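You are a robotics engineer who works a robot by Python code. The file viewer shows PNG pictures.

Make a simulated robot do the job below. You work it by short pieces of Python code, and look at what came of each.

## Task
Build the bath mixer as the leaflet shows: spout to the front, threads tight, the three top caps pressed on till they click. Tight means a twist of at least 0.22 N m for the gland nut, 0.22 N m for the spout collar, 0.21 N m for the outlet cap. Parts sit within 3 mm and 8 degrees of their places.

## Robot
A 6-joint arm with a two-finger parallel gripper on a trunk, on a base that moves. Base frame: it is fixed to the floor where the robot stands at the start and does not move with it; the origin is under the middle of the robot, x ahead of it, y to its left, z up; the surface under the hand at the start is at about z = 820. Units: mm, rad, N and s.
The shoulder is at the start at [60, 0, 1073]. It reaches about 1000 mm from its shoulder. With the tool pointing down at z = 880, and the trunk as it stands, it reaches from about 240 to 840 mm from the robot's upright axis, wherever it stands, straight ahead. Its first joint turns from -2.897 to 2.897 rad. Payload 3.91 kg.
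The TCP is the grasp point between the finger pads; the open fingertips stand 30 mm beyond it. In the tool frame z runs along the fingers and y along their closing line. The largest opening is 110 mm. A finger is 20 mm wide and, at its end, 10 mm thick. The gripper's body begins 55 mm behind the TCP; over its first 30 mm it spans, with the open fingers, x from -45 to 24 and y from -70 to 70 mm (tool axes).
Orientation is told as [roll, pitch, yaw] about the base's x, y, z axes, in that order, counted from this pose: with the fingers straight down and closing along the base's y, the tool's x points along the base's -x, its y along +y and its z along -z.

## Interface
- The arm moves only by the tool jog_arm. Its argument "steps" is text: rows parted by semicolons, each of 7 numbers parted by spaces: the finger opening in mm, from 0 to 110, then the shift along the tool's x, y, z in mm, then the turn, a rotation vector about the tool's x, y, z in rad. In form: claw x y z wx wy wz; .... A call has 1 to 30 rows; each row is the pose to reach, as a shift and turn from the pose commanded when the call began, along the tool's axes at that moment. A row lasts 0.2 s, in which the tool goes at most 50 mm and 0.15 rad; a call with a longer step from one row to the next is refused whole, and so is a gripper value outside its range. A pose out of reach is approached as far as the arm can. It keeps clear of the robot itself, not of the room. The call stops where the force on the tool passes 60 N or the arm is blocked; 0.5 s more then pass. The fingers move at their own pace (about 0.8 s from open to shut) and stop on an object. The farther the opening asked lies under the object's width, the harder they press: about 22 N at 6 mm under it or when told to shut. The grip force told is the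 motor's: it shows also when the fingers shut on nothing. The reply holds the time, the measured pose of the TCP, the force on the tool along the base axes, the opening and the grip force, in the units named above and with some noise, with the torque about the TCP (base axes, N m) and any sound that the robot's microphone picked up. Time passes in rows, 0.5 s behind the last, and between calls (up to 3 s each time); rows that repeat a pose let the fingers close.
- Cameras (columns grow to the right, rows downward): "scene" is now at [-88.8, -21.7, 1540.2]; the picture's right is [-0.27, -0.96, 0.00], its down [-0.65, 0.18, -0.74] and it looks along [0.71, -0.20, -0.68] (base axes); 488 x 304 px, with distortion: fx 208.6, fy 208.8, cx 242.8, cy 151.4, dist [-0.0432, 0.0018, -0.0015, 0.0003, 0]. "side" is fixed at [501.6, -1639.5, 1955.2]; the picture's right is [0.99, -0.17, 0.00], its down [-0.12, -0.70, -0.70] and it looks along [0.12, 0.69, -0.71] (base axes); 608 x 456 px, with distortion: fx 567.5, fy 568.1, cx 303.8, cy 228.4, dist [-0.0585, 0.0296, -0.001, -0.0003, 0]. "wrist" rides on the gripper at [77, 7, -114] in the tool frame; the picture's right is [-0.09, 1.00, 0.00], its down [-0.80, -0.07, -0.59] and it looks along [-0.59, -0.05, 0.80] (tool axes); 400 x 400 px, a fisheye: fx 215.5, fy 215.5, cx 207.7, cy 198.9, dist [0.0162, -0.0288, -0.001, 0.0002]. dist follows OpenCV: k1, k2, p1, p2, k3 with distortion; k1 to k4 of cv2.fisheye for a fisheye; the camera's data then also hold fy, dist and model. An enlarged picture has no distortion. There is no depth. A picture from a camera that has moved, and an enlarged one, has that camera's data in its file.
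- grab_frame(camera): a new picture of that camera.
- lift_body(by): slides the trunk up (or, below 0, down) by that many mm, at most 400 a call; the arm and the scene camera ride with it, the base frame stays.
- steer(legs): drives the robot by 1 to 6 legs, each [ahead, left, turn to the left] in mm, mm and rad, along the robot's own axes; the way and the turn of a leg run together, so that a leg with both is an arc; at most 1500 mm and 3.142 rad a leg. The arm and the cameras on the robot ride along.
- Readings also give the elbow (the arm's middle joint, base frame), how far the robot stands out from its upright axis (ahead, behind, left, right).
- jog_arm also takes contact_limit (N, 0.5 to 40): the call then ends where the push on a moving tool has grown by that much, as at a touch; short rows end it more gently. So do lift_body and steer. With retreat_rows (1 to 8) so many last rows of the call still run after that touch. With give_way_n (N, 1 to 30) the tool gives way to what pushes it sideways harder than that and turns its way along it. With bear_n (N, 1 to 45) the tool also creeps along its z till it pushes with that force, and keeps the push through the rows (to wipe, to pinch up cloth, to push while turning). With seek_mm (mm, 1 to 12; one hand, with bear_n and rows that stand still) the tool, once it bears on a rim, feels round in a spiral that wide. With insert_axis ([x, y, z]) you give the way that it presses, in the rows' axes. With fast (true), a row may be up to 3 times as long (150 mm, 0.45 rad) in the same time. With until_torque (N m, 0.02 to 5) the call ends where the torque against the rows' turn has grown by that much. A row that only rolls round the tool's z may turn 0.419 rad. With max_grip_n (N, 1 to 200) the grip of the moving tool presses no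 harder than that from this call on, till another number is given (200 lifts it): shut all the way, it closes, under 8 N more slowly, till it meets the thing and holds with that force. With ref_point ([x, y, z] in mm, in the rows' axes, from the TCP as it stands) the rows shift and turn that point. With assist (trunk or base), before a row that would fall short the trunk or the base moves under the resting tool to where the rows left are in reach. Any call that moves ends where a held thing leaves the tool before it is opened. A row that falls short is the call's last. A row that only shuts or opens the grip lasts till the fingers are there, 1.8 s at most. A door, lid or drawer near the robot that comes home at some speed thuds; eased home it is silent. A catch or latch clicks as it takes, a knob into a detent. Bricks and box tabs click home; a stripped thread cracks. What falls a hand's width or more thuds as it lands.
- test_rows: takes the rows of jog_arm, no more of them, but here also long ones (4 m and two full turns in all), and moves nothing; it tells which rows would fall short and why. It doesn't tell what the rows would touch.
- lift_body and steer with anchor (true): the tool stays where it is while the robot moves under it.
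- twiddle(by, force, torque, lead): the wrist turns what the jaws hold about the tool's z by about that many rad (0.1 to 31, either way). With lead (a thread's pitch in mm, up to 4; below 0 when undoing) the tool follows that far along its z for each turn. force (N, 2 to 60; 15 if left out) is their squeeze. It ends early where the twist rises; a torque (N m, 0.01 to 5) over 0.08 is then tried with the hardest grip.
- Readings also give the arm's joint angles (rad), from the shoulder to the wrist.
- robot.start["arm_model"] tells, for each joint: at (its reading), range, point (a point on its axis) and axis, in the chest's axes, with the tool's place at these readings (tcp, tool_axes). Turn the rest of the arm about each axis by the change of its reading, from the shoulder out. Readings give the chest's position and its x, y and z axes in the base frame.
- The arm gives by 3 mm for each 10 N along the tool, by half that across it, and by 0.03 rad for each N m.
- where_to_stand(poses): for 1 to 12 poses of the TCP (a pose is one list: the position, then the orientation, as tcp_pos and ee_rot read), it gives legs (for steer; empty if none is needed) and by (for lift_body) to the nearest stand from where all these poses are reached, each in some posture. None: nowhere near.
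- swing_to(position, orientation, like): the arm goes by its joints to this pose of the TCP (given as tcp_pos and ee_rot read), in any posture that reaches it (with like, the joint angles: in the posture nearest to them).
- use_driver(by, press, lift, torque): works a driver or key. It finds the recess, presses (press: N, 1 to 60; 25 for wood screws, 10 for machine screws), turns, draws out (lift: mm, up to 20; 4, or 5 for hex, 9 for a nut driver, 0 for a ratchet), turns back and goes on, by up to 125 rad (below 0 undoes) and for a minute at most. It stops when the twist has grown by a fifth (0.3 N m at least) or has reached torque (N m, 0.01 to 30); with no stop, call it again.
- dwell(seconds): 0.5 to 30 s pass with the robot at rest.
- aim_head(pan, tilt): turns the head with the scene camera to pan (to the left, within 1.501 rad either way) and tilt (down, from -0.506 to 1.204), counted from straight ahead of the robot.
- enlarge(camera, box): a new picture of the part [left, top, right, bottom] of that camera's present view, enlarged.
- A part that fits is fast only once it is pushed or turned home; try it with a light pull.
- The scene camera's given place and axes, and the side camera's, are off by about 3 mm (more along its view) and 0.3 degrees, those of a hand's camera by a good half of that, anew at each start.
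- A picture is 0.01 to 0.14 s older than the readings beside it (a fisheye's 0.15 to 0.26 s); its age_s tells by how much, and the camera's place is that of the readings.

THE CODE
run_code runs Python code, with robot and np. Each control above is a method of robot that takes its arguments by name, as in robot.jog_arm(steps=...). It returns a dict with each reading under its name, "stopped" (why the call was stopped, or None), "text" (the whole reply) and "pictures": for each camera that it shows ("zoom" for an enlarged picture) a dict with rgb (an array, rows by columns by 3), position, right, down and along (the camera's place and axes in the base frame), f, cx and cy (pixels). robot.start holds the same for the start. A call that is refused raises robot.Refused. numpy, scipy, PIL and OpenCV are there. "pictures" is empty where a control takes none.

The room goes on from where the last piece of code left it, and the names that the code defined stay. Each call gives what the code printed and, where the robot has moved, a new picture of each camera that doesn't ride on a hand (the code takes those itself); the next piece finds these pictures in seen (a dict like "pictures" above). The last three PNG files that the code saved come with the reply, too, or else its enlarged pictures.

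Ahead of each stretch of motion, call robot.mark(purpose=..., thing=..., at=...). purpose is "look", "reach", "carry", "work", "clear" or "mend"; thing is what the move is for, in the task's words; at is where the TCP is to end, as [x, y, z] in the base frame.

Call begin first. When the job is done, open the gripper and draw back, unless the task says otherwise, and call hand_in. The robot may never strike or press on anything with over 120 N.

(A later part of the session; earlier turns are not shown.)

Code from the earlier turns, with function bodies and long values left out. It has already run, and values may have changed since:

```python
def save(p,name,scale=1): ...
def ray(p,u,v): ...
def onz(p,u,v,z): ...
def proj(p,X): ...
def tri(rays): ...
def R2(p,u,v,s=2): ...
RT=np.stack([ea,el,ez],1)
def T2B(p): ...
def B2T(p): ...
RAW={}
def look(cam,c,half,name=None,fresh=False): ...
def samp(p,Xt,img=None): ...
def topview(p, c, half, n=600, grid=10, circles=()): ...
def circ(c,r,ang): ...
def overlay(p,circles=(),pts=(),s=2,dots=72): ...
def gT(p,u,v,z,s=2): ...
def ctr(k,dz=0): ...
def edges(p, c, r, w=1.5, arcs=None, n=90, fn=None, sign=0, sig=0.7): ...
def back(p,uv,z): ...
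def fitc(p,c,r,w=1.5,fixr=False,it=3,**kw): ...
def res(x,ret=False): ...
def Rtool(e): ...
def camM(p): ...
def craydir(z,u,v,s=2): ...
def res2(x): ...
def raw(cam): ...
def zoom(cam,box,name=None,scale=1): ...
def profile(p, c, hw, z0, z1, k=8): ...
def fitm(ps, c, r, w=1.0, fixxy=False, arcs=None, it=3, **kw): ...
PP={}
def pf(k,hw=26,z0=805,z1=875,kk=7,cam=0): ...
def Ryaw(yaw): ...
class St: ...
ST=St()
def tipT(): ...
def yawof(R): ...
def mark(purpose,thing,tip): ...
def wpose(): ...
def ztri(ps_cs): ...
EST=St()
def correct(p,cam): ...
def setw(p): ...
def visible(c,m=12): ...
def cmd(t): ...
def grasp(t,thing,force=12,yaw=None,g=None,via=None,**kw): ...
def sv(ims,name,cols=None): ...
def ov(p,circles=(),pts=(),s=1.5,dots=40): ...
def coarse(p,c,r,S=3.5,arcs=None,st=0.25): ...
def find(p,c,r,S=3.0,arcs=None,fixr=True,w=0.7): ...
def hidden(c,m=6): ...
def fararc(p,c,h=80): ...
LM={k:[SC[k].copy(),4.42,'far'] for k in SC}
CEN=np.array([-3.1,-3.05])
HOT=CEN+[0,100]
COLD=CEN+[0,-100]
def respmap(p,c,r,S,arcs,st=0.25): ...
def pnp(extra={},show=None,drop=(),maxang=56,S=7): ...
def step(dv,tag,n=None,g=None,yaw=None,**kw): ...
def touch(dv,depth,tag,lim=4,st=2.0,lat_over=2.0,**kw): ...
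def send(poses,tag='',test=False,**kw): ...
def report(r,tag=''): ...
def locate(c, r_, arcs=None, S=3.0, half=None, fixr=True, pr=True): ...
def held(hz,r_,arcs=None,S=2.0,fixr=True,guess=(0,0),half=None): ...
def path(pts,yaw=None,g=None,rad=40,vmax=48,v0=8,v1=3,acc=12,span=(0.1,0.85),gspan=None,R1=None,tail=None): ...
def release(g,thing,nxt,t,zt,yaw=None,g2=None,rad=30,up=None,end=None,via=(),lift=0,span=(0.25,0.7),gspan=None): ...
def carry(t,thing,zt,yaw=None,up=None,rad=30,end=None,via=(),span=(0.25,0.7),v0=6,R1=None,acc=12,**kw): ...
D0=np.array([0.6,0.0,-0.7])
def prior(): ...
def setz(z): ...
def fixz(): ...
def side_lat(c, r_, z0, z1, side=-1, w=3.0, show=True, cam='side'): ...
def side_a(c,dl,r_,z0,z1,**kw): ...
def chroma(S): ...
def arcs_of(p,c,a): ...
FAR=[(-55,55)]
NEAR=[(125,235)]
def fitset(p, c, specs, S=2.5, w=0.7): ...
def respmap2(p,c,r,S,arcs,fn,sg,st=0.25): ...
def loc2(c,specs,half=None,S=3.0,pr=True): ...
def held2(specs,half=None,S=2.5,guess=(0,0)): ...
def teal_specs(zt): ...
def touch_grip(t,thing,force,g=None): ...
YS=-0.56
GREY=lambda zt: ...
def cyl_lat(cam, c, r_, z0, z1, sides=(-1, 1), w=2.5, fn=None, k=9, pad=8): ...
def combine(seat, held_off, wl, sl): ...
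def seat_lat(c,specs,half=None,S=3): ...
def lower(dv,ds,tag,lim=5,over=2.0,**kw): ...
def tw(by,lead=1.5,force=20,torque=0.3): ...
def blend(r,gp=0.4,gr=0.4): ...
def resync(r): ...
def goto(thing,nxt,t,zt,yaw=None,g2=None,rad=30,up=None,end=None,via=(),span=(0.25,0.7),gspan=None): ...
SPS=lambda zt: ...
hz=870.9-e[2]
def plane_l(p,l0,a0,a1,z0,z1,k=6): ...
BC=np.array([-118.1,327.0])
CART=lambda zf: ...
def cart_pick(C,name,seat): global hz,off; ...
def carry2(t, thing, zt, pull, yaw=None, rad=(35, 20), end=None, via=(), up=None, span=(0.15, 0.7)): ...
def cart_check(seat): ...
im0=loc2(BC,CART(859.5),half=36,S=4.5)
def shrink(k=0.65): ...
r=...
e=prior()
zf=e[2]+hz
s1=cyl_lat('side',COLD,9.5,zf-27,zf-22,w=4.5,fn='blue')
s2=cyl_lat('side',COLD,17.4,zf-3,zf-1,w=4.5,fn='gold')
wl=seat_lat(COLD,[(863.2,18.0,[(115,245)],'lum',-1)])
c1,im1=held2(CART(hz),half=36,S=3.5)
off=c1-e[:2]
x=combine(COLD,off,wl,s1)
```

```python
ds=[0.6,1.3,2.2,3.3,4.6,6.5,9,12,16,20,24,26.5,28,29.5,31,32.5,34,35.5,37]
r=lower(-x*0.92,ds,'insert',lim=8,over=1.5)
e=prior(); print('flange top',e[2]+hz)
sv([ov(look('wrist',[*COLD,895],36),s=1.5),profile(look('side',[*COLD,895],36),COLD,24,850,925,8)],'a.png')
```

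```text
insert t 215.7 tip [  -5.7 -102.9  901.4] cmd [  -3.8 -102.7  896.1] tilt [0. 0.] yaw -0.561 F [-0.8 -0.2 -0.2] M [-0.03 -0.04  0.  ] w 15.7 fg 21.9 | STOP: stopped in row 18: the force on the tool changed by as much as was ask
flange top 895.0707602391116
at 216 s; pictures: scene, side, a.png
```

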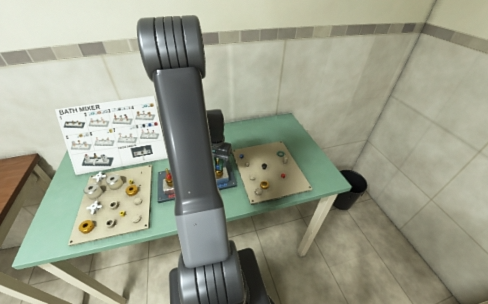

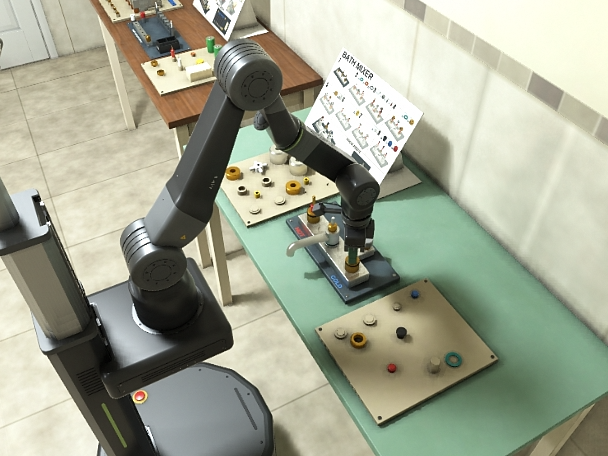

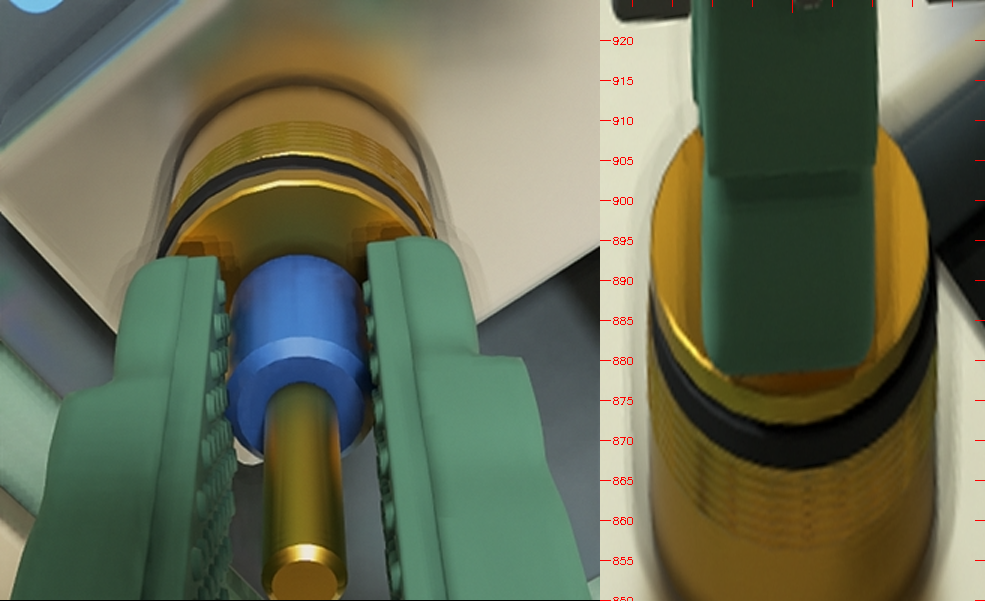

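```python
fixz(); LM.pop('lcold',None)
T2=PP['teal2'].copy()
r=release(27,'blue cartridge','teal ring',[T2[0],T2[1],843],965,g2=46,yaw=YS,end=[T2[0],T2[1],830],rad=[14,55]); blend(r)
def teal_specs(zt): return [(zt-0.4,18.6,FAR,'teal',-1),(zt-3.5,18.8,NEAR,'teal',-1),(zt-0.5,11.7,NEAR,'teal',1),(zt-3.3,11.7,FAR,'teal',1)]
im0=loc2(T2,teal_specs(833.7),S=4)
assert np.linalg.norm(RAW['wrist']['tip'][:2]-T2[:2])<3.5
r=touch_grip(T2,'teal ring',12,g=44)
assert r['grip_width']>32
e=prior(); hz=3.6; print('hz',833.7-e[2])
c1,im1=held2(teal_specs(hz)); off=c1-RAW['wrist']['tip'][:2]
del LM['teal2']
r=carry([CEN[0]-off[0],CEN[1]-off[1],935.5],'teal ring',985,yaw=YS,up=930,end=[*CEN,914.5],rad=[50,20]); blend(r)
im2=loc2(CEN,[(955.6,3.0,None,None,0),(929,11.05,[(-75,-35),(35,75)],'gold',-1)],half=30)
c1,im3=held2(teal_specs(hz)[:3],half=32); tip=RAW['wrist']['tip']
sl=cyl_lat('side',CEN,18.7,tip[2]+1,tip[2]+3,fn='teal',w=3.5)
wl=(0,np.array([-0.531,-0.847]))
x=combine(CEN,c1-tip[:2],wl,sl)
sv([im1,im2,im3,sl[2]],'a.png',2)
```

```text
open t 216.8 tip [  -5.7 -103.7  901.5] cmd [  -3.8 -102.7  900.4] tilt [ 2. -0.] yaw -0.563 F [ 0.  -0.5 -0.5] M [-0.02 -0.03  0.  ] w 26.6 fg 0.1 
   > mean force: [-0.16, 0.05, -0.16]
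to teal ring t 221.2 tip [  70.2 -425.7  842.5] cmd [  72.  -425.4  843.7] tilt [ 4. -0.] yaw -0.559 F [ 1.   0.4 -0.3] M [-0.02 -0.03  0.  ] w 45.7 fg 0.1 
loc: off [ 0.46 -0.89] 0.19/37 0.19/36 0.05/37 0.05/37 true tip [  71.84 -424.37  840.79]
touch tray t 223.1 tip [  71.5 -425.9  832. ] cmd [  72.6 -426.4  830.7] tilt [-0.  4.] yaw -0.562 F [ 0.9 -0.   0.7] M [ 0.    0.   -0.02] w 43.6 fg 0.1 | STOP: stopped in row 7: the force on the tool changed by as much as was aske
grip t 224.0 tip [  71.5 -426.4  831. ] cmd [  72.6 -426.4  831. ] tilt [1. 5.] yaw -0.562 F [0.2 0.7 1. ] M [ 0.02 -0.03  0.01] w 35.3 fg 10.1 
   > mean force: [0.02, -0.02, 0.45]
hz 3.9955718999194687
held: off [-0.73  0.46] 0.12/37 0.12/34 0.00/37 0.02/37 at [  72.58 -425.66]
carry teal ring t 228.3 tip [ -5.3  -2.  937.3] cmd [ -3.   -3.5 936.2] tilt [-3.  1.] yaw -0.560 F [ 0.1 -0.3  0.7] M [-0.02  0.01 -0.04] w 35.3 fg 10.8 
loc: off [-0.19 -0.08] 0.14/98 -0.14/26 true tip [ -2.89  -1.35 935.53]
held: off [-0.97  0.62] 0.19/36 0.16/37 -0.05/37 at [-3.87 -0.72]
  side outline offsets [-1.25 -2.  ] along [ 0.85 -0.53]
part - seat [-0.54  2.18]  (by the readings [-0.77  2.33] )
at 228 s; pictures: scene, side, a.png
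```

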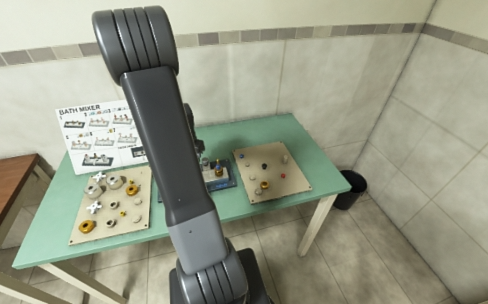

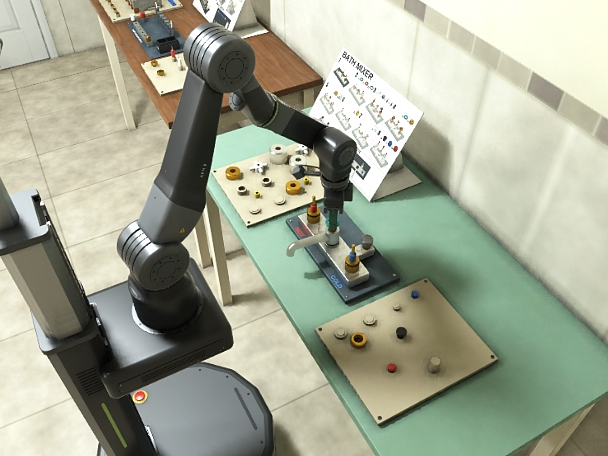

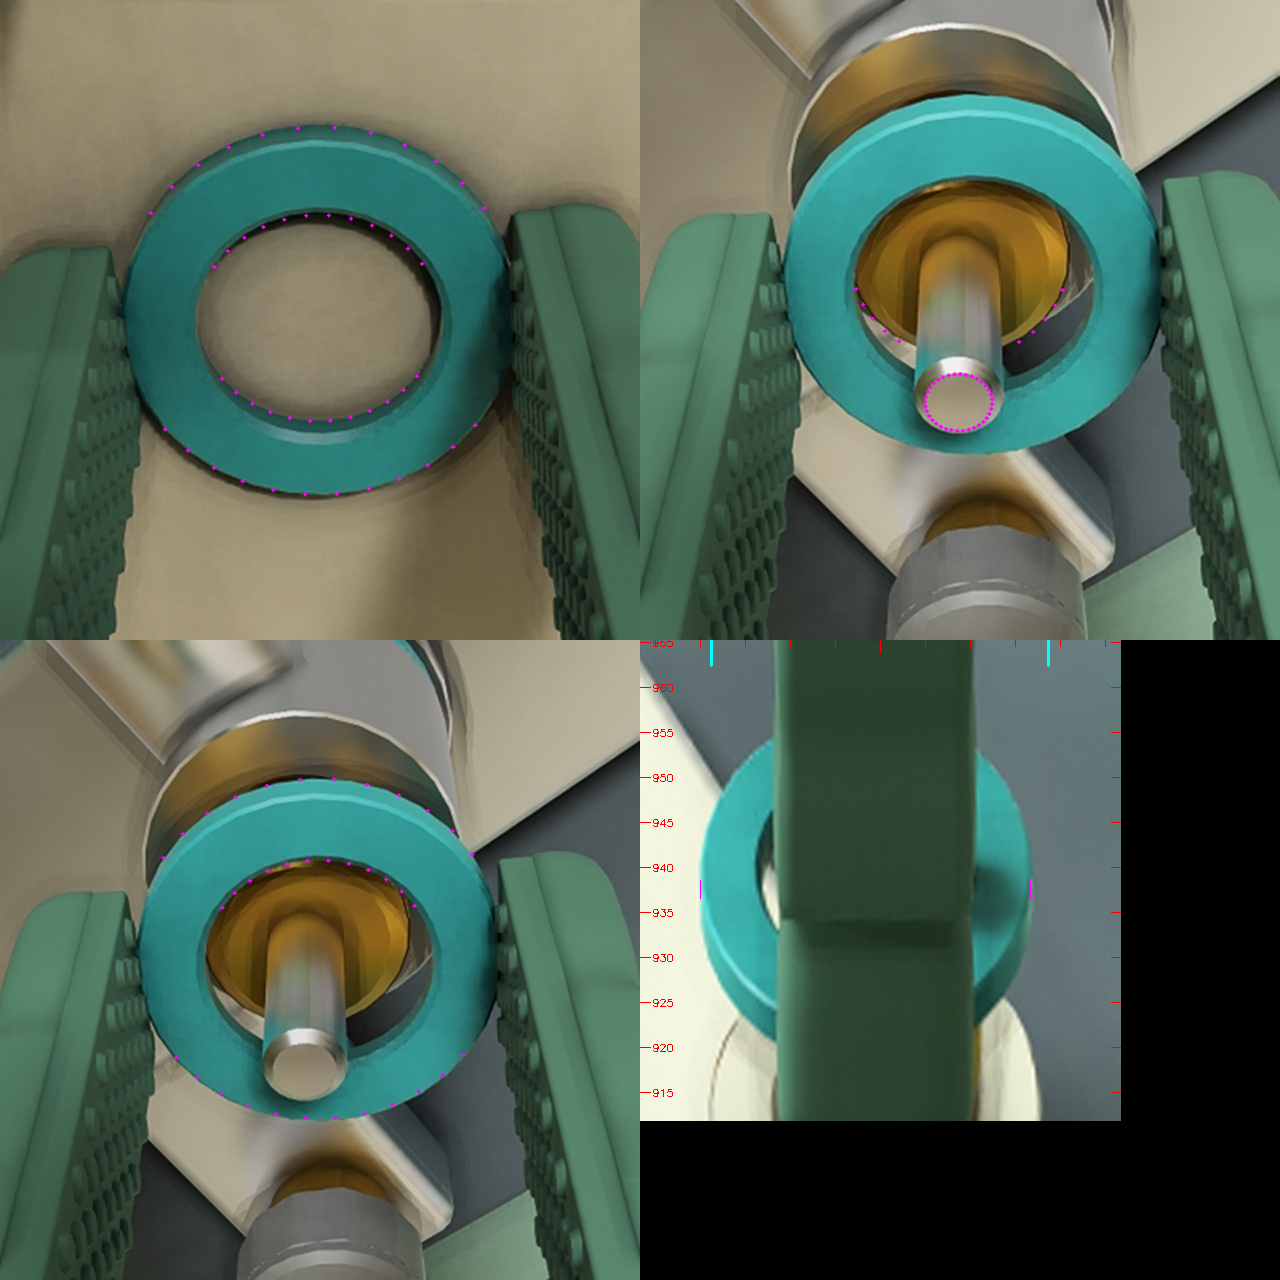

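```python
ds=[0.6,1.4,2.4,3.6,5,7,9.5,13,16.5,19,20.5,22,23.5,25,26.5]
r=lower(-x*0.85,ds,'seat ring',lim=5,over=1.6)
e=prior(); print('ring top',e[2]+hz)
sv([ov(look('wrist',[*CEN,920],32),s=1.5),profile(look('side',[*CEN,915],36),CEN,26,880,950,8)],'a.png')
```

```text
seat ring t 231.7 tip [ -3.5  -4.  917.4] cmd [ -2.8  -4.7 913.5] tilt [ 0. -5.] yaw -0.560 F [ 1.  -0.1  1.5] M [-0.01 -0.01 -0.03] w 35.5 fg 10.3 | STOP: stopped in row 14: the force on the tool changed by as much as was ask
ring top 919.3133702450075
at 232 s; pictures: scene, side, a.png
```

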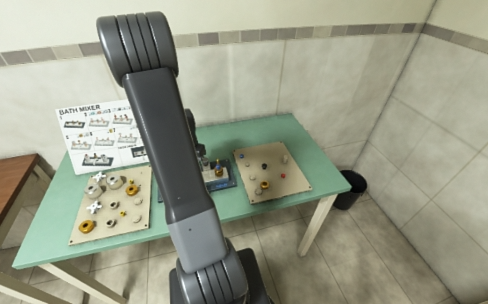

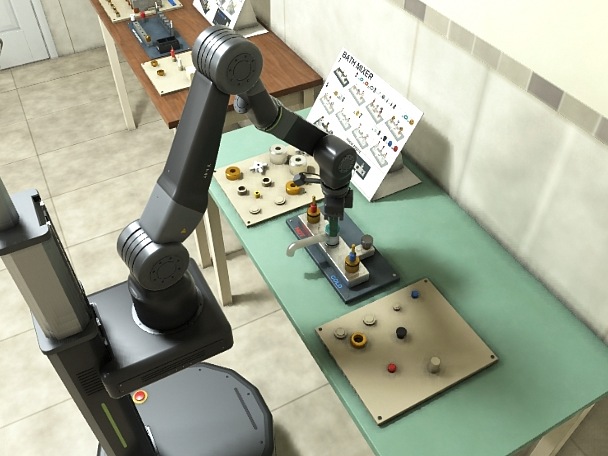

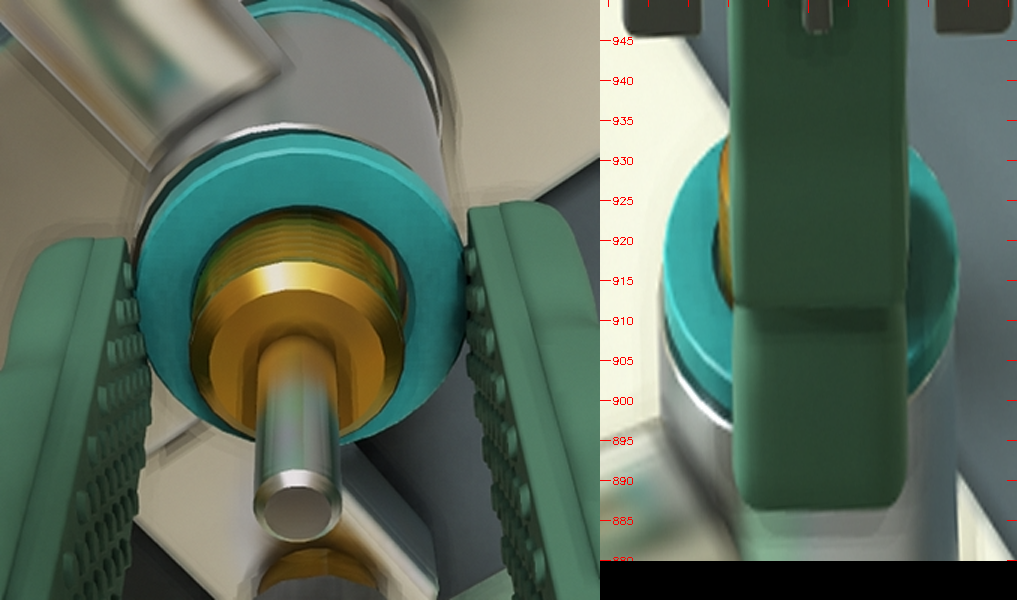

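```python
fixz()
N1=np.array([20.1,264.2]);N2=np.array([-111.1,410.6])
r=release(45,'teal ring','gland nut',[*N1,860],972,g2=56,yaw=YS,end=[*N1,833],rad=[12,60]); blend(r)
NUT=lambda zt:[(zt,9.25,None,None,0),(zt-1.5,22.4,FAR,'gold',-1)]
im0=loc2(N1,NUT(849.8),S=4)
sv([im0,profile(look('side',[*CEN,915],50),CEN,26,850,965,6),profile(look('side',[*COLD,910],48),COLD,24,850,955,6)],'a.png')
```

```text
open t 232.4 tip [ -3.   -4.8 916.4] cmd [ -2.8  -4.7 916.4] tilt [2. 6.] yaw -0.560 F [ 0.8 -0.1 -0.6] M [0.   0.   0.01] w 45.2 fg 0.1 
   > mean force: [0.28, 0.13, 1.04]
to gland nut t 236.7 tip [ 18.6 264.1 858.8] cmd [ 19.5 264.2 860.7] tilt [5. 5.] yaw -0.562 F [-0.  -0.6  0.5] M [ 0.02 -0.01  0.01] w 56.1 fg 0.0 
loc: off [ 1.68 -1.45] 0.14/78 0.28/35 true tip [ 19.17 266.05 857.15]
at 237 s; pictures: scene, side, a.png
```

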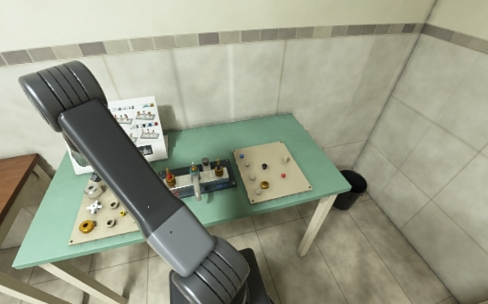

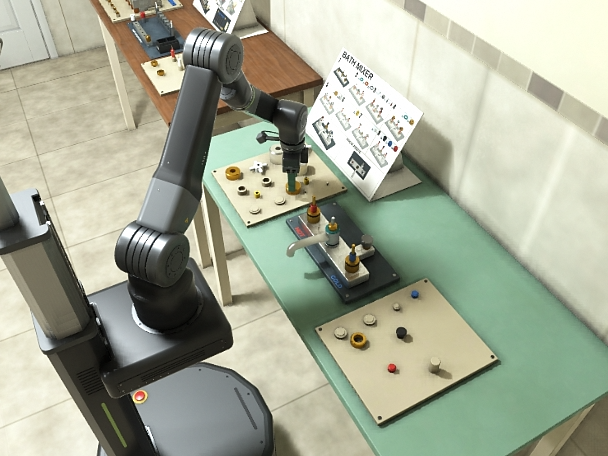

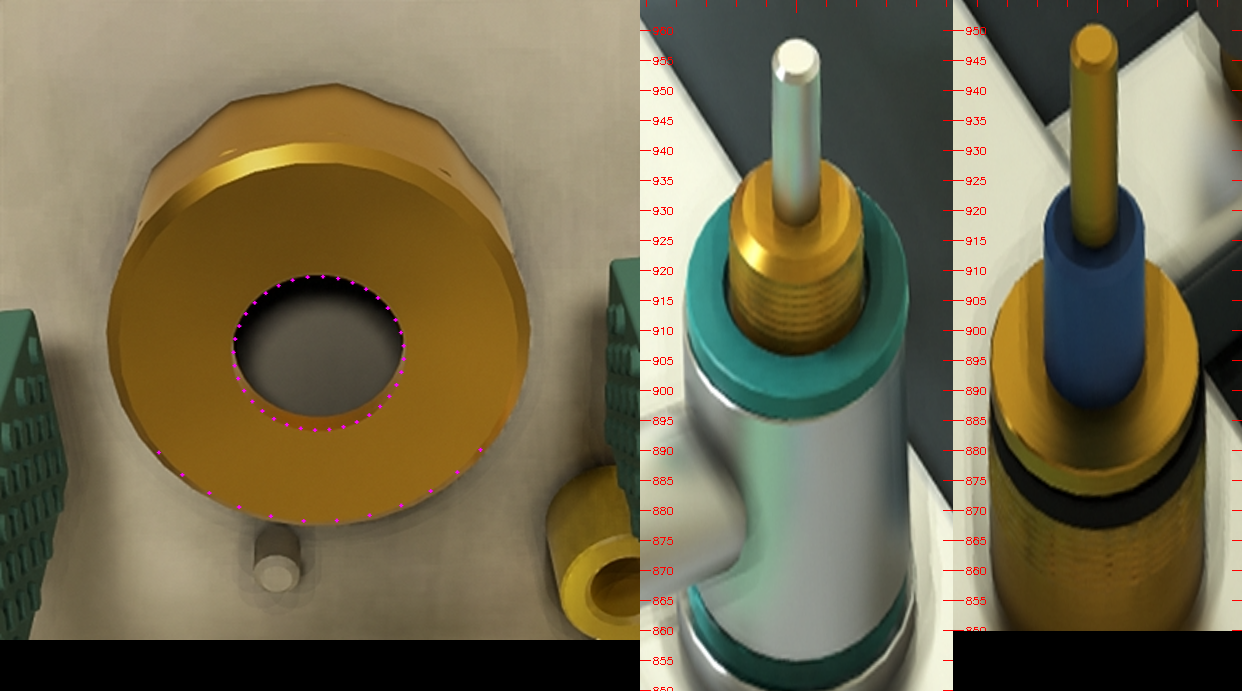

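```python
def finger_fix(seat,verbose=True):
    # true fingertip place: across the jaws from the hand camera (already in EST), along them from the near finger in the side camera
    tip=RAW['wrist']['tip']; R=RT.T@RAW['wrist']['Rtool']; ty=R[:2,1]; tx=R[:2,0]
    fc=tip[:2]-ty*(ST.r['grip_width']/2+5.8)
    off_,e,pim=cyl_lat('side',fc,10.0,tip[2]+1,tip[2]+9,w=3.5,fn='teal')
    d=B2T(RAW['wrist']['position'])[:2]-seat; d/=np.linalg.norm(d)
    s=off_/(d@e); EST.d[:2]+=s*d; EST.d[2]+=0.6*s*(B2T(RAW['wrist']['position'])[2]-tip[2])/78; setw(RAW['wrist'])
    print('  finger fix %.2f -> true tip'%s,RAW['wrist']['tip'].round(2)); return pim
pim=finger_fix(N1)
sv([pim],'a.png')
```

```text
side outline offsets [0.1 0.7] along [ 0.89 -0.45]
  finger fix -0.41 -> true tip [ 19.49 265.8  856.7 ]
at 237 s; pictures: a.png
```

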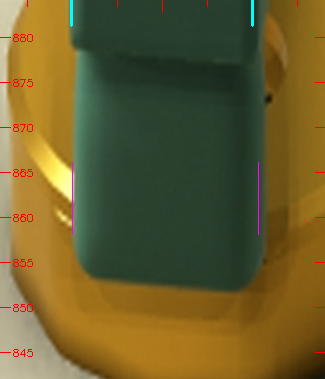

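```python
EST.d[:2]+=[0.2,-0.15]; EST.d[2]=-2.2; shrink(0.85)
def nut_pick(N):
    global hz,off
    r=grasp([*N,833],'gland nut',force=22,g=53)
    assert r['grip_width']>40
    e=prior(); hz=849.8-e[2]; print('hz',hz)
    c1,im1=held2(NUT(hz),S=3); off=c1-e[:2]
    EST.d[:2]+=N-c1; setw(RAW['wrist']); pim=finger_fix(N); tip=RAW['wrist']['tip']; off=N-tip[:2]; hz=849.8-tip[2]; print('off',off,'hz',hz)
    return im1,pim
im1,pim=nut_pick(N1); del LM['nut1']
sv([im1,pim,ov(look('side',[*N1,845],36),s=1)],'a.png')
```

```text
grasp gland nut t 238.6 tip [ 18.7 262.6 834.6] cmd [ 20.1 263.  835.2] tilt [-4.  4.] yaw -0.561 F [-0.2 -0.3  0.2] M [-0.02  0.02  0.  ] w 45.0 fg 22.0 
hz 16.92115363208518
held: off [0.08 0.03] 0.16/91 0.42/35 at [ 20.63 263.25]
  side outline offsets [1.5  1.25] along [ 0.89 -0.45]
  finger fix -1.40 -> true tip [ 21.14 263.33 831.31]
off [-1.04   0.869] hz 18.493570295058703
at 239 s; pictures: scene, side, a.png
```

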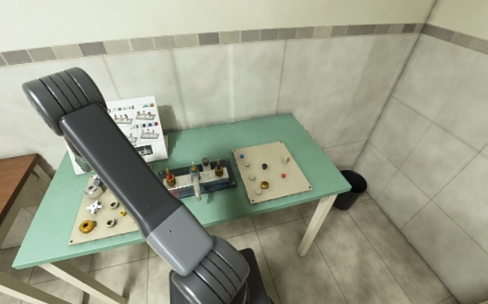

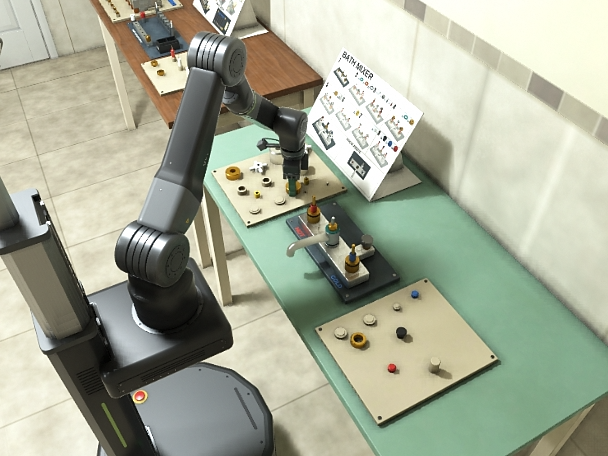

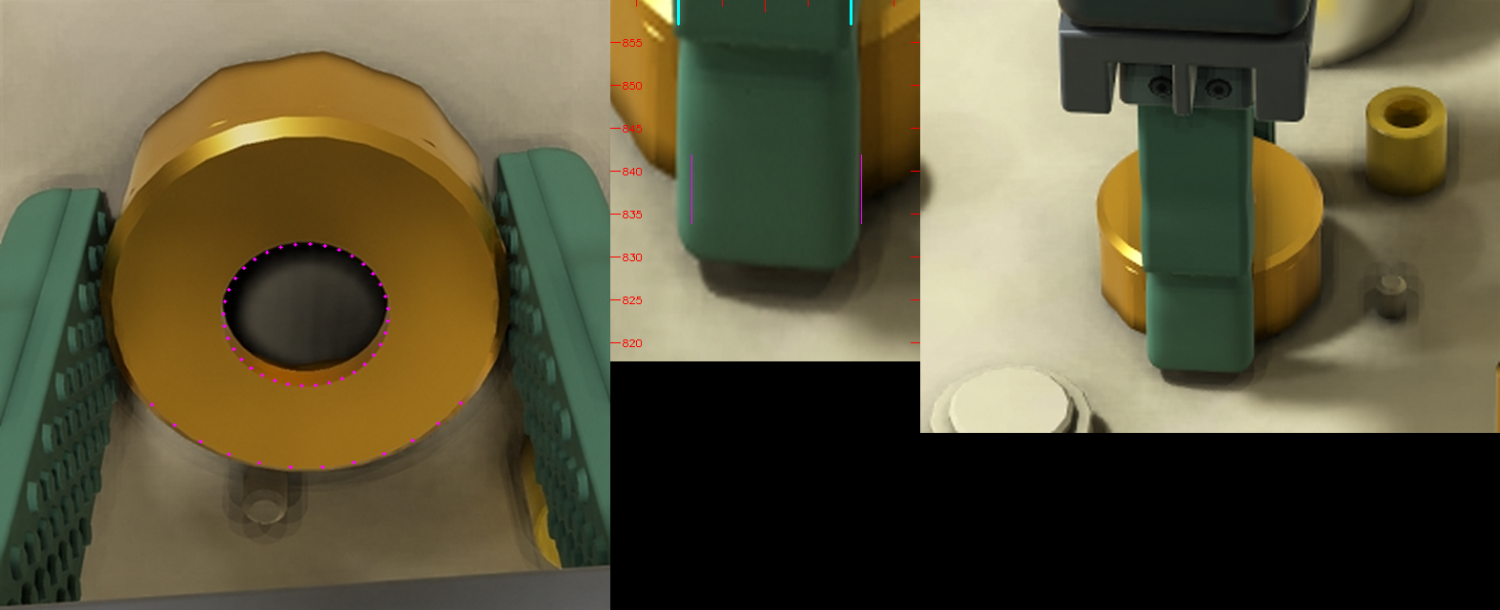

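```python
hz=17.4; off=np.array([-0.3,0.25])
NUT=lambda zt:[(zt,9.35,None,None,0),(zt-1.5,22.7,FAR,'gold',-1)]
def stem_top(seat,zt=947.5):
    return seat_lat(seat,[(zt,3.05,None,None,0)],half=18,S=3.5)
def stem_axis(seat,zt=947.5):
    # where the stem really stands, sideways to the side camera
    z=look('side',[*seat,zt],16,fresh=True); c1,r1,e,q=find(z,[*seat,zt],3.0,1.5); return c1[:2]
STEM={'hot':stem_axis(HOT),'cold':stem_axis(COLD)}; print({k:v-s for (k,v),s in zip(STEM.items(),(HOT,COLD))})
def nut_check(seat):
    e=prior(); c1,im1=held2([(hz,9.35,[(30,330)],None,0),(hz-1.5,22.7,FAR,'gold',-1)],S=3); off=c1-e[:2]
    wl=stem_top(seat); sl=cyl_lat('side',seat,22.6,e[2]+hz-7,e[2]+hz-2,w=4); x=combine(seat,off,wl,sl)
    sv([im1,wl[2],sl[2],ov(look('side',[*seat,905],40),s=1)],'a.png',2); return x
r=carry([HOT[0]-off[0],HOT[1]-off[1],925.5-hz],'gland nut',972,up=950,end=[*HOT,886],rad=[45,14]); blend(r)
x=nut_check(HOT)
```

```text
{'hot': array([0.157, 0.083]), 'cold': array([-0.231,  0.57 ])}
carry gland nut t 242.0 tip [ -3.   95.3 911. ] cmd [ -3.4  96.7 908.8] tilt [-4.  4.] yaw -0.561 F [-0.7 -0.8 -1. ] M [0.01 0.03 0.01] w 45.0 fg 22.2 
held: off [-0.34  0.15] 0.00/96 0.00/37 at [-1.26 96.2 ]
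  seat seen at [ 1.14 -0.36] -0.02/112 lateral -0.40
  side outline offsets [1.1  1.35] along [ 0.87 -0.49]
part - seat [ 1.04 -0.65]  (by the readings [ 1.84 -0.75] )
at 242 s; pictures: scene, side, a.png
```

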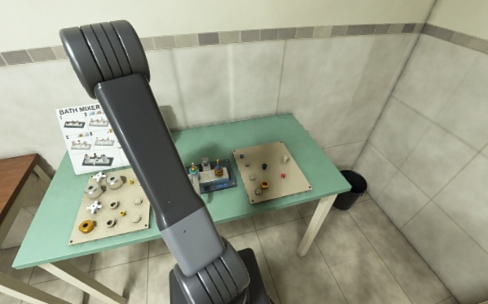

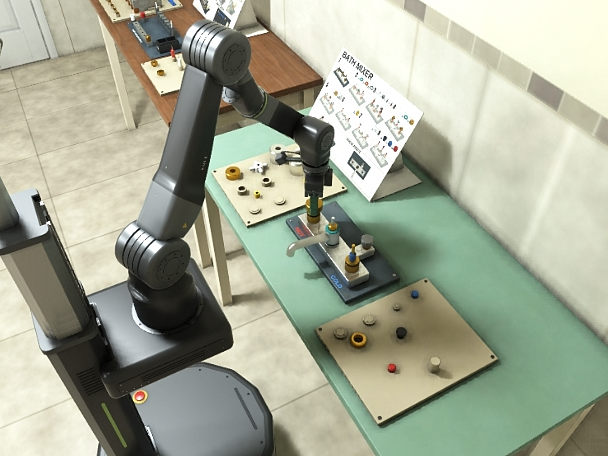

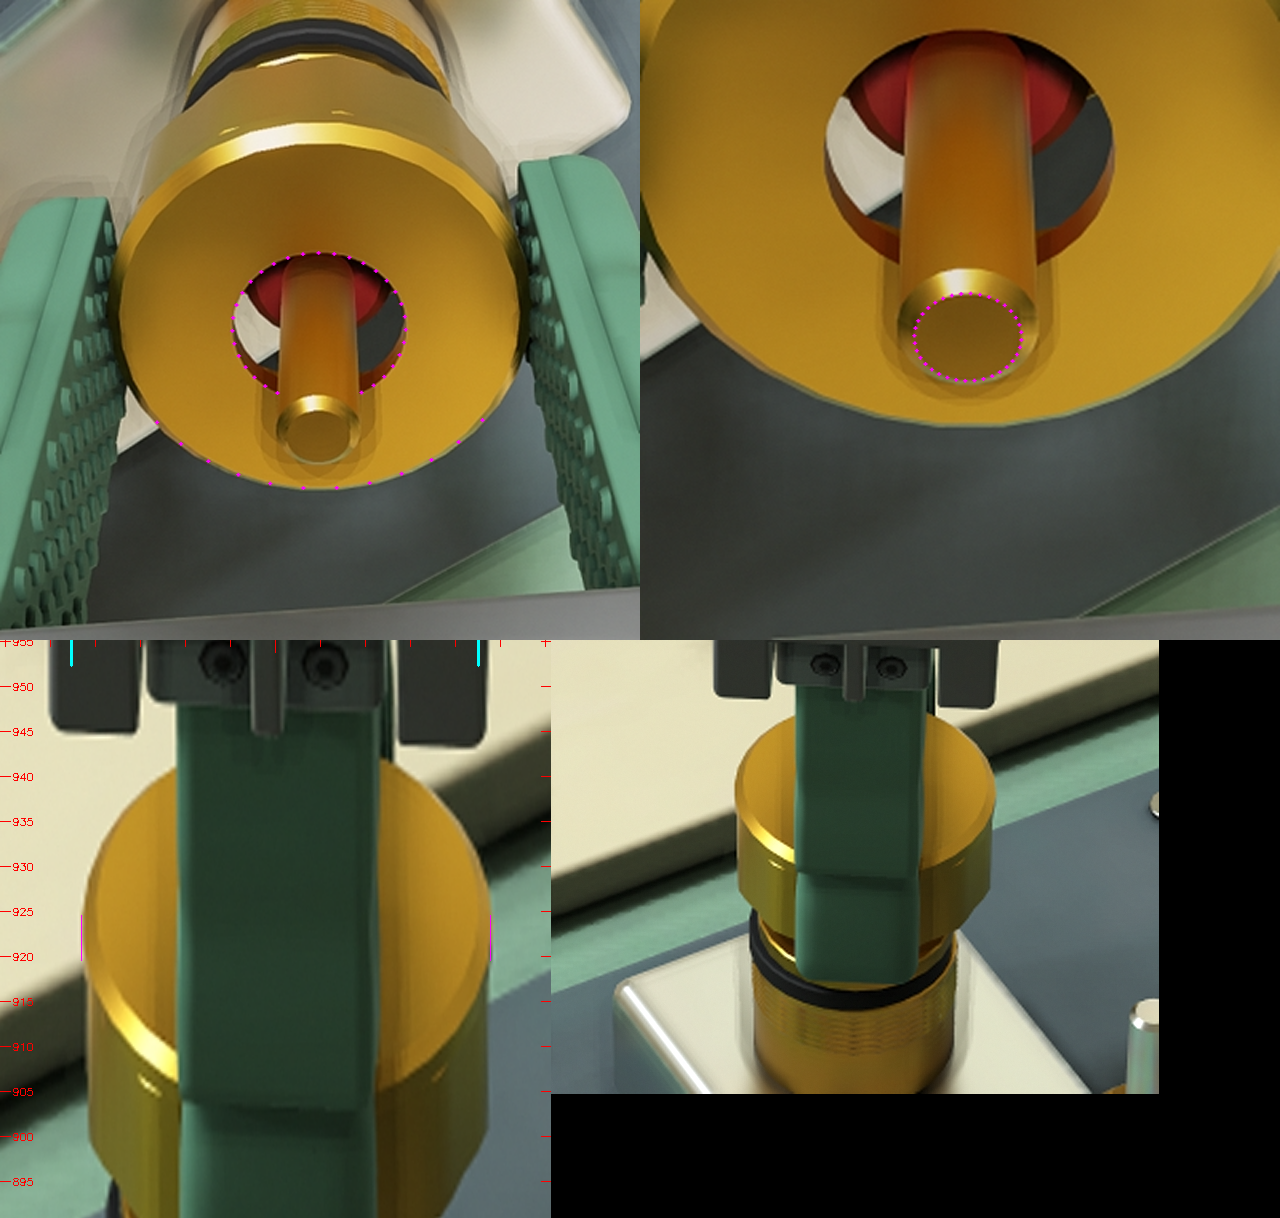

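```python
def nut_set(seat,x):
    ds=[0.8,1.8,3,4.5,6,8,10,12,14,16,17.5,19,20.5,22,23.5,25,26.5,28]
    r=lower(-x*0.9,ds,'set nut on',lim=6,over=1.8)
    e=prior(); print('nut top',e[2]+hz)
    sl=cyl_lat('side',seat,22.6,e[2]+hz-7,e[2]+hz-2,w=3)
    sv([ov(look('wrist',[*seat,905],36),s=1.5),profile(look('side',[*seat,895],36),seat,26,850,930,8)],'a.png')
nut_set(HOT,x)
```

```text
set nut on t 245.2 tip [ -3.7  96.5 889.8] cmd [ -3.5  96.8 888.8] tilt [-3.  1.] yaw -0.561 F [ 0.   0.4 -1.2] M [-0.   -0.03 -0.01] w 45.0 fg 21.9 | STOP: stopped in row 14: the force on the tool changed by as much as was ask
nut top 905.7098940358219
  side outline offsets [-0.1  -0.05] along [ 0.87 -0.49]
at 245 s; pictures: scene, side, a.png
```

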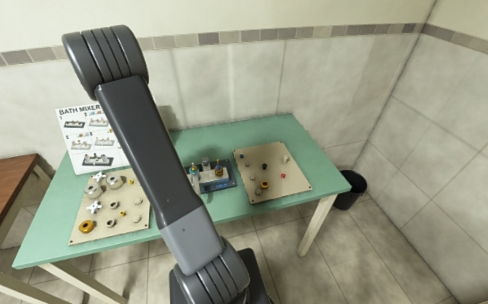

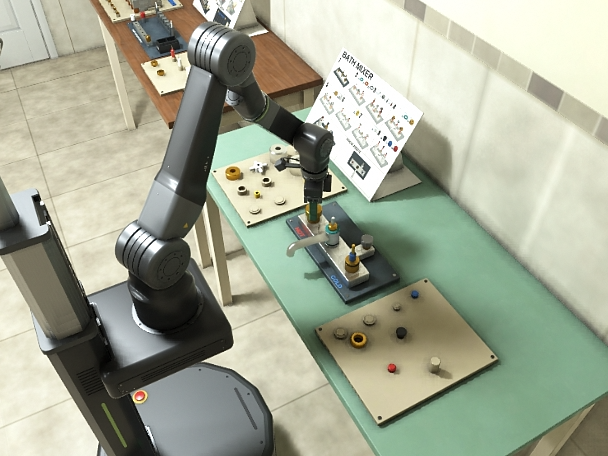

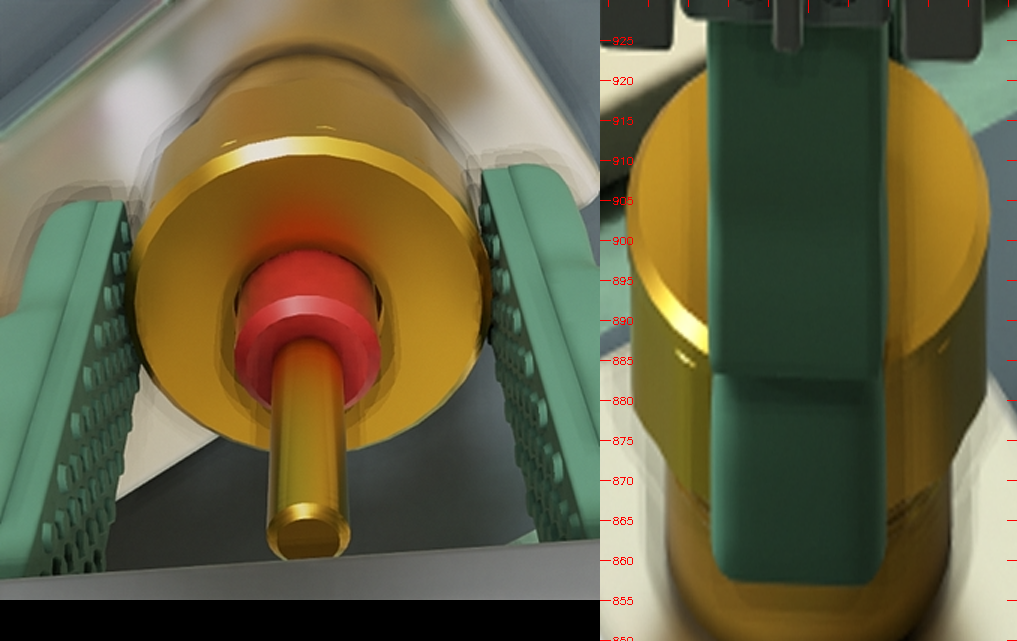

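```python
mark('work','gland nut',[*HOT,882])
r=tw(31)
sv([profile(look('side',[*HOT,905],48,fresh=True),HOT,28,850,955,7),ov(look('wrist',[*HOT,905],40,fresh=True),s=1.5)],'a.png')
```

```text
twiddle t 312.4 tip [ -4.6  96.7 888. ] cmd [ -3.   97.  886.9] tilt [17.  6.] yaw -2.133 F [-0.6 -0.3  0.4] M [-0.01  0.01  0.01] w 68.0 fg 0.0 
   > mean force: [0.31, 0.22, -0.32]
   > fingers rolled: 20.42
   > strokes: 8
at 312 s; pictures: scene, side, a.png
```

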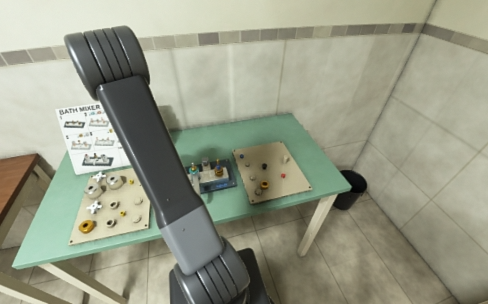

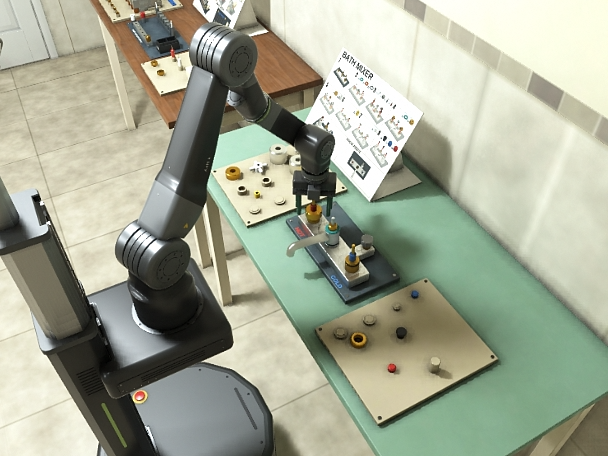

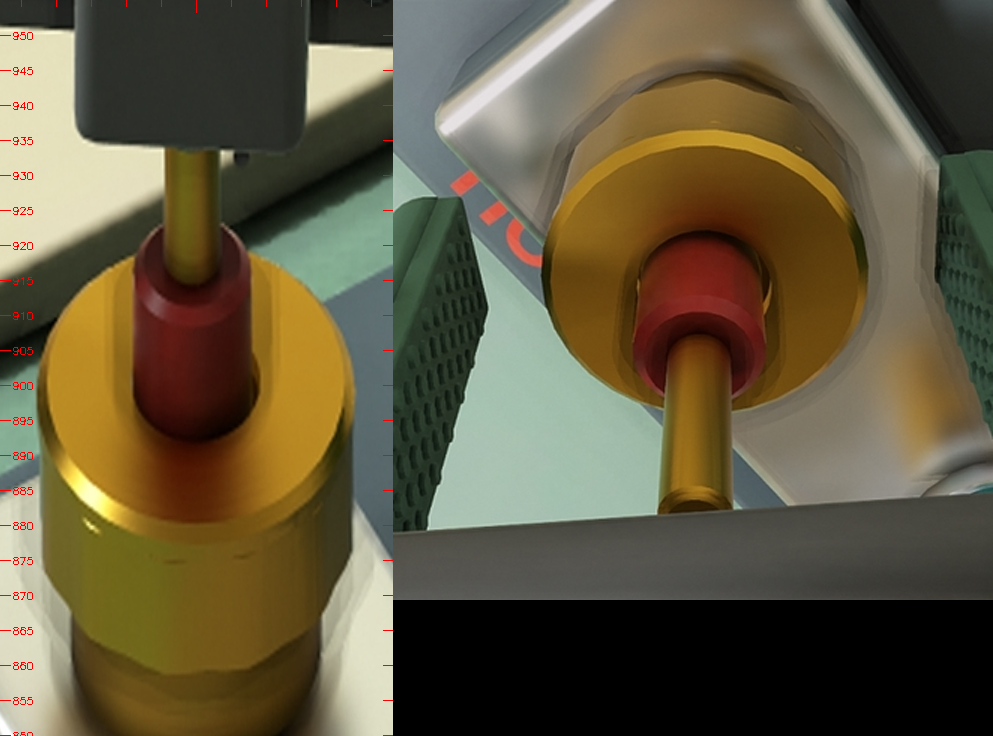

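```python
r=tw(12)
sv([profile(look('side',[*HOT,905],48,fresh=True),HOT,28,850,955,7),ov(look('wrist',[*HOT,905],40,fresh=True),s=1.5)],'a.png')
```

```text
twiddle t 343.6 tip [ -5.8  96.8 886.7] cmd [ -4.2  97.1 885.6] tilt [14.  6.] yaw 0.182 F [-0.2  0.3  0.3] M [-0.03  0.02  0.01] w 68.0 fg 0.0 | STOP: the twist at the wrist rose to the torque asked for
   > mean force: [0.03, 0.59, -0.1]
   > fingers rolled: 4.677
   > strokes: 4
   > stopped: the twist at the wrist rose to the torque asked for
at 344 s; pictures: scene, side, a.png
```

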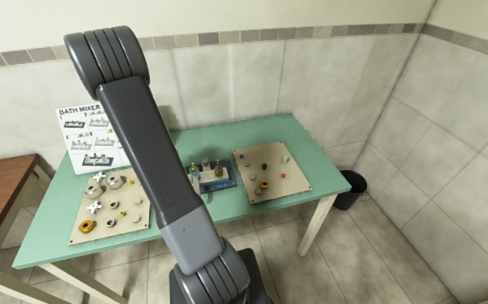

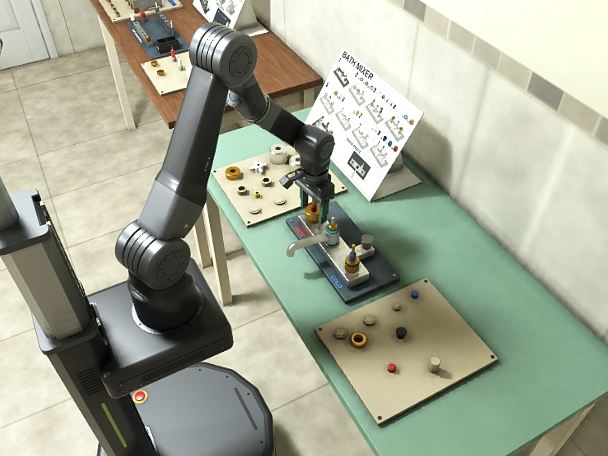

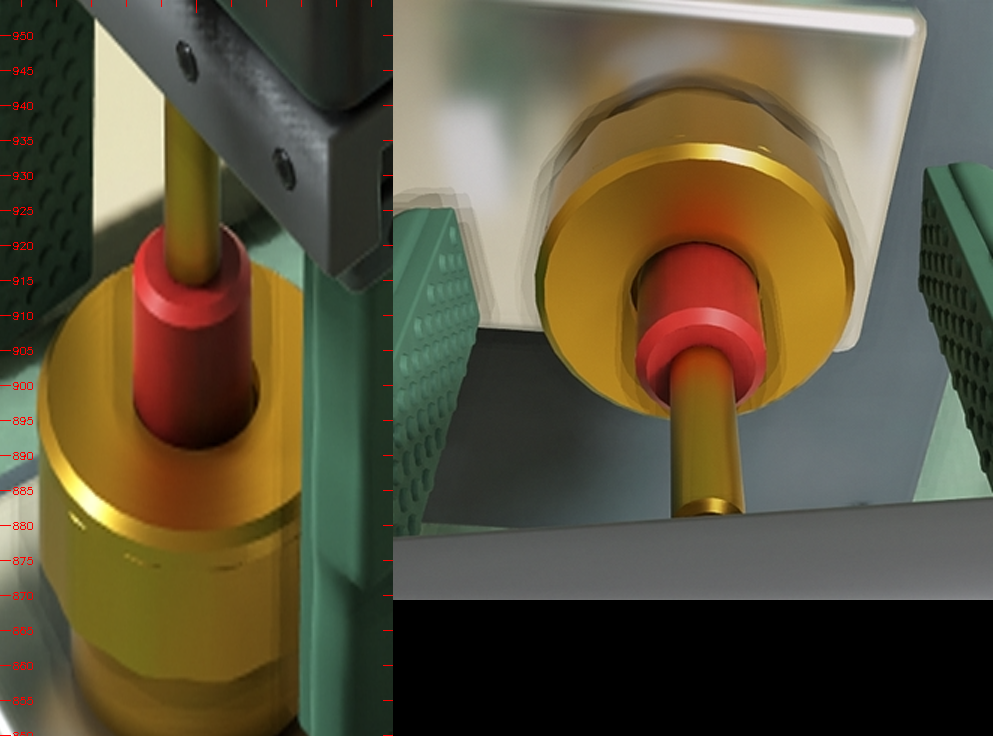

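```python
r=goto('gland nut','gland nut',[*N2,860],968,yaw=YS,g2=56,end=[*N2,833],rad=[14,60]); blend(r,0.6,0.6)
im0=loc2(N2,NUT(849.8),S=4.5)
pim=finger_fix(N2)
sv([im0,pim,ov(look('side',[*N2,850],40),s=1)],'a.png')
```

```text
to gland nut t 347.5 tip [-114.2  409.3  858.8] cmd [-111.7  410.6  860.7] tilt [-7. -4.] yaw -0.560 F [-0.2  0.2 -0.3] M [-0.02 -0.03  0.02] w 56.9 fg 0.0 
loc: off [-0.55 -0.82] -0.09/111 -0.09/36 true tip [-111.49  410.75  857.25]
  side outline offsets [-1.   -0.45] along [ 0.95 -0.32]
  finger fix 0.76 -> true tip [-112.1   411.21  858.11]
at 348 s; pictures: scene, side, a.png
```

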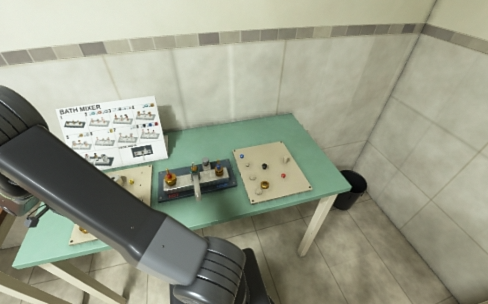

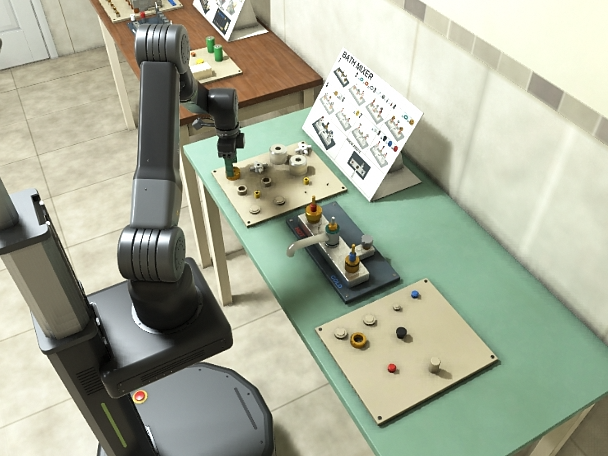

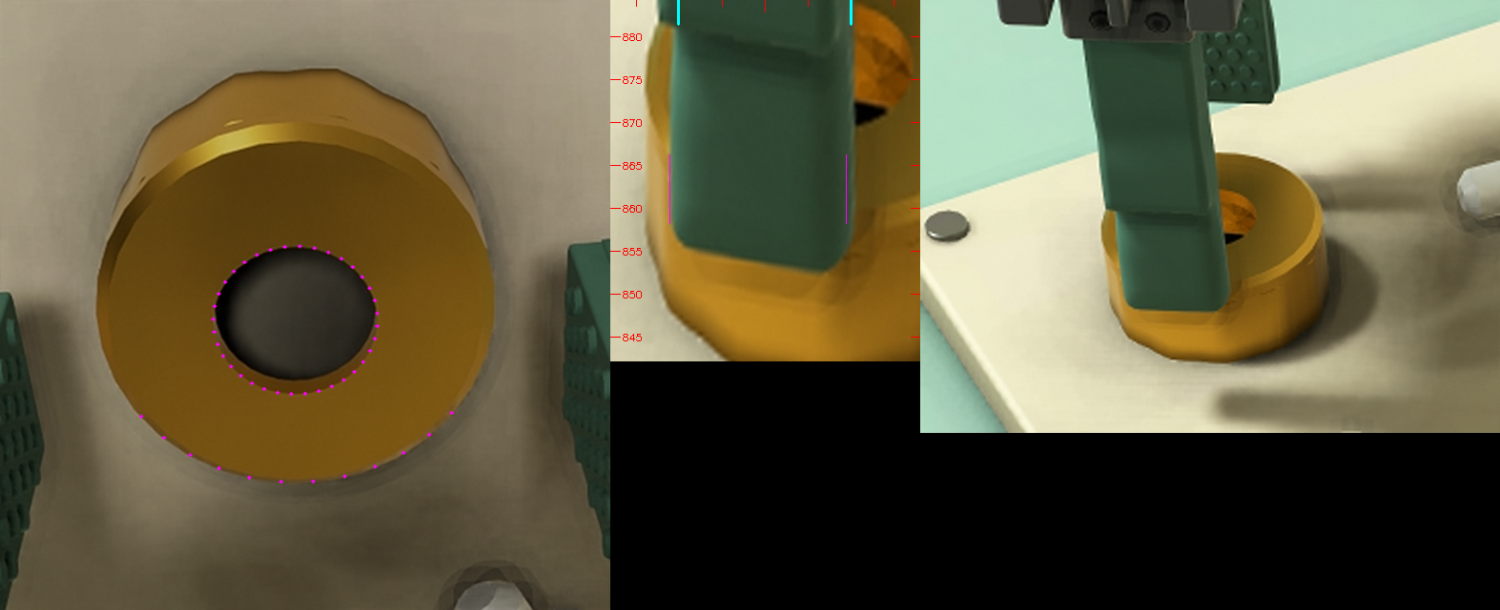

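```python
EST.d[:2]+=[0.25,-0.2]
r=grasp([*N2,833],'gland nut',force=22,g=53)
assert r['grip_width']>40
e=prior(); hz=849.8-e[2]; print('hz',hz)
c1,im1=held2(NUT(hz),S=3); off=c1-e[:2]; del LM['nut2']
r=carry([COLD[0]-off[0],COLD[1]-off[1],925.5-hz],'gland nut',976,up=976,end=[*COLD,886],rad=[90,16]); blend(r)
x=nut_check(COLD)
```

```text
grasp gland nut t 349.8 tip [-114.1  410.7  834.2] cmd [-111.5  409.6  833.8] tilt [-4. -3.] yaw -0.560 F [-0.3  0.2 -1.1] M [-0.02 -0.03  0.02] w 44.9 fg 21.4 
hz 17.36902130307601
held: off [ 1.42 -0.96] 0.04/115 -0.05/37 at [-110.62  410.45]
carry gland nut t 354.9 tip [  -3.9 -102.3  910.1] cmd [  -5.1 -102.1  908.8] tilt [ 0. -1.] yaw -0.561 F [-0.1 -0.3  0.1] M [-0.02 -0.05 -0.03] w 44.9 fg 21.6 
held: off [ 1.44 -1.01] 0.00/95 -0.07/37 at [  -0.69 -102.68]
  seat seen at [1.1  0.24] 0.01/114 lateral -0.86
  side outline offsets [1.2 1.3] along [ 0.81 -0.58]
part - seat [ 1.52 -0.03]  (by the readings [2.41 0.37] )
at 355 s; pictures: scene, side, a.png
```

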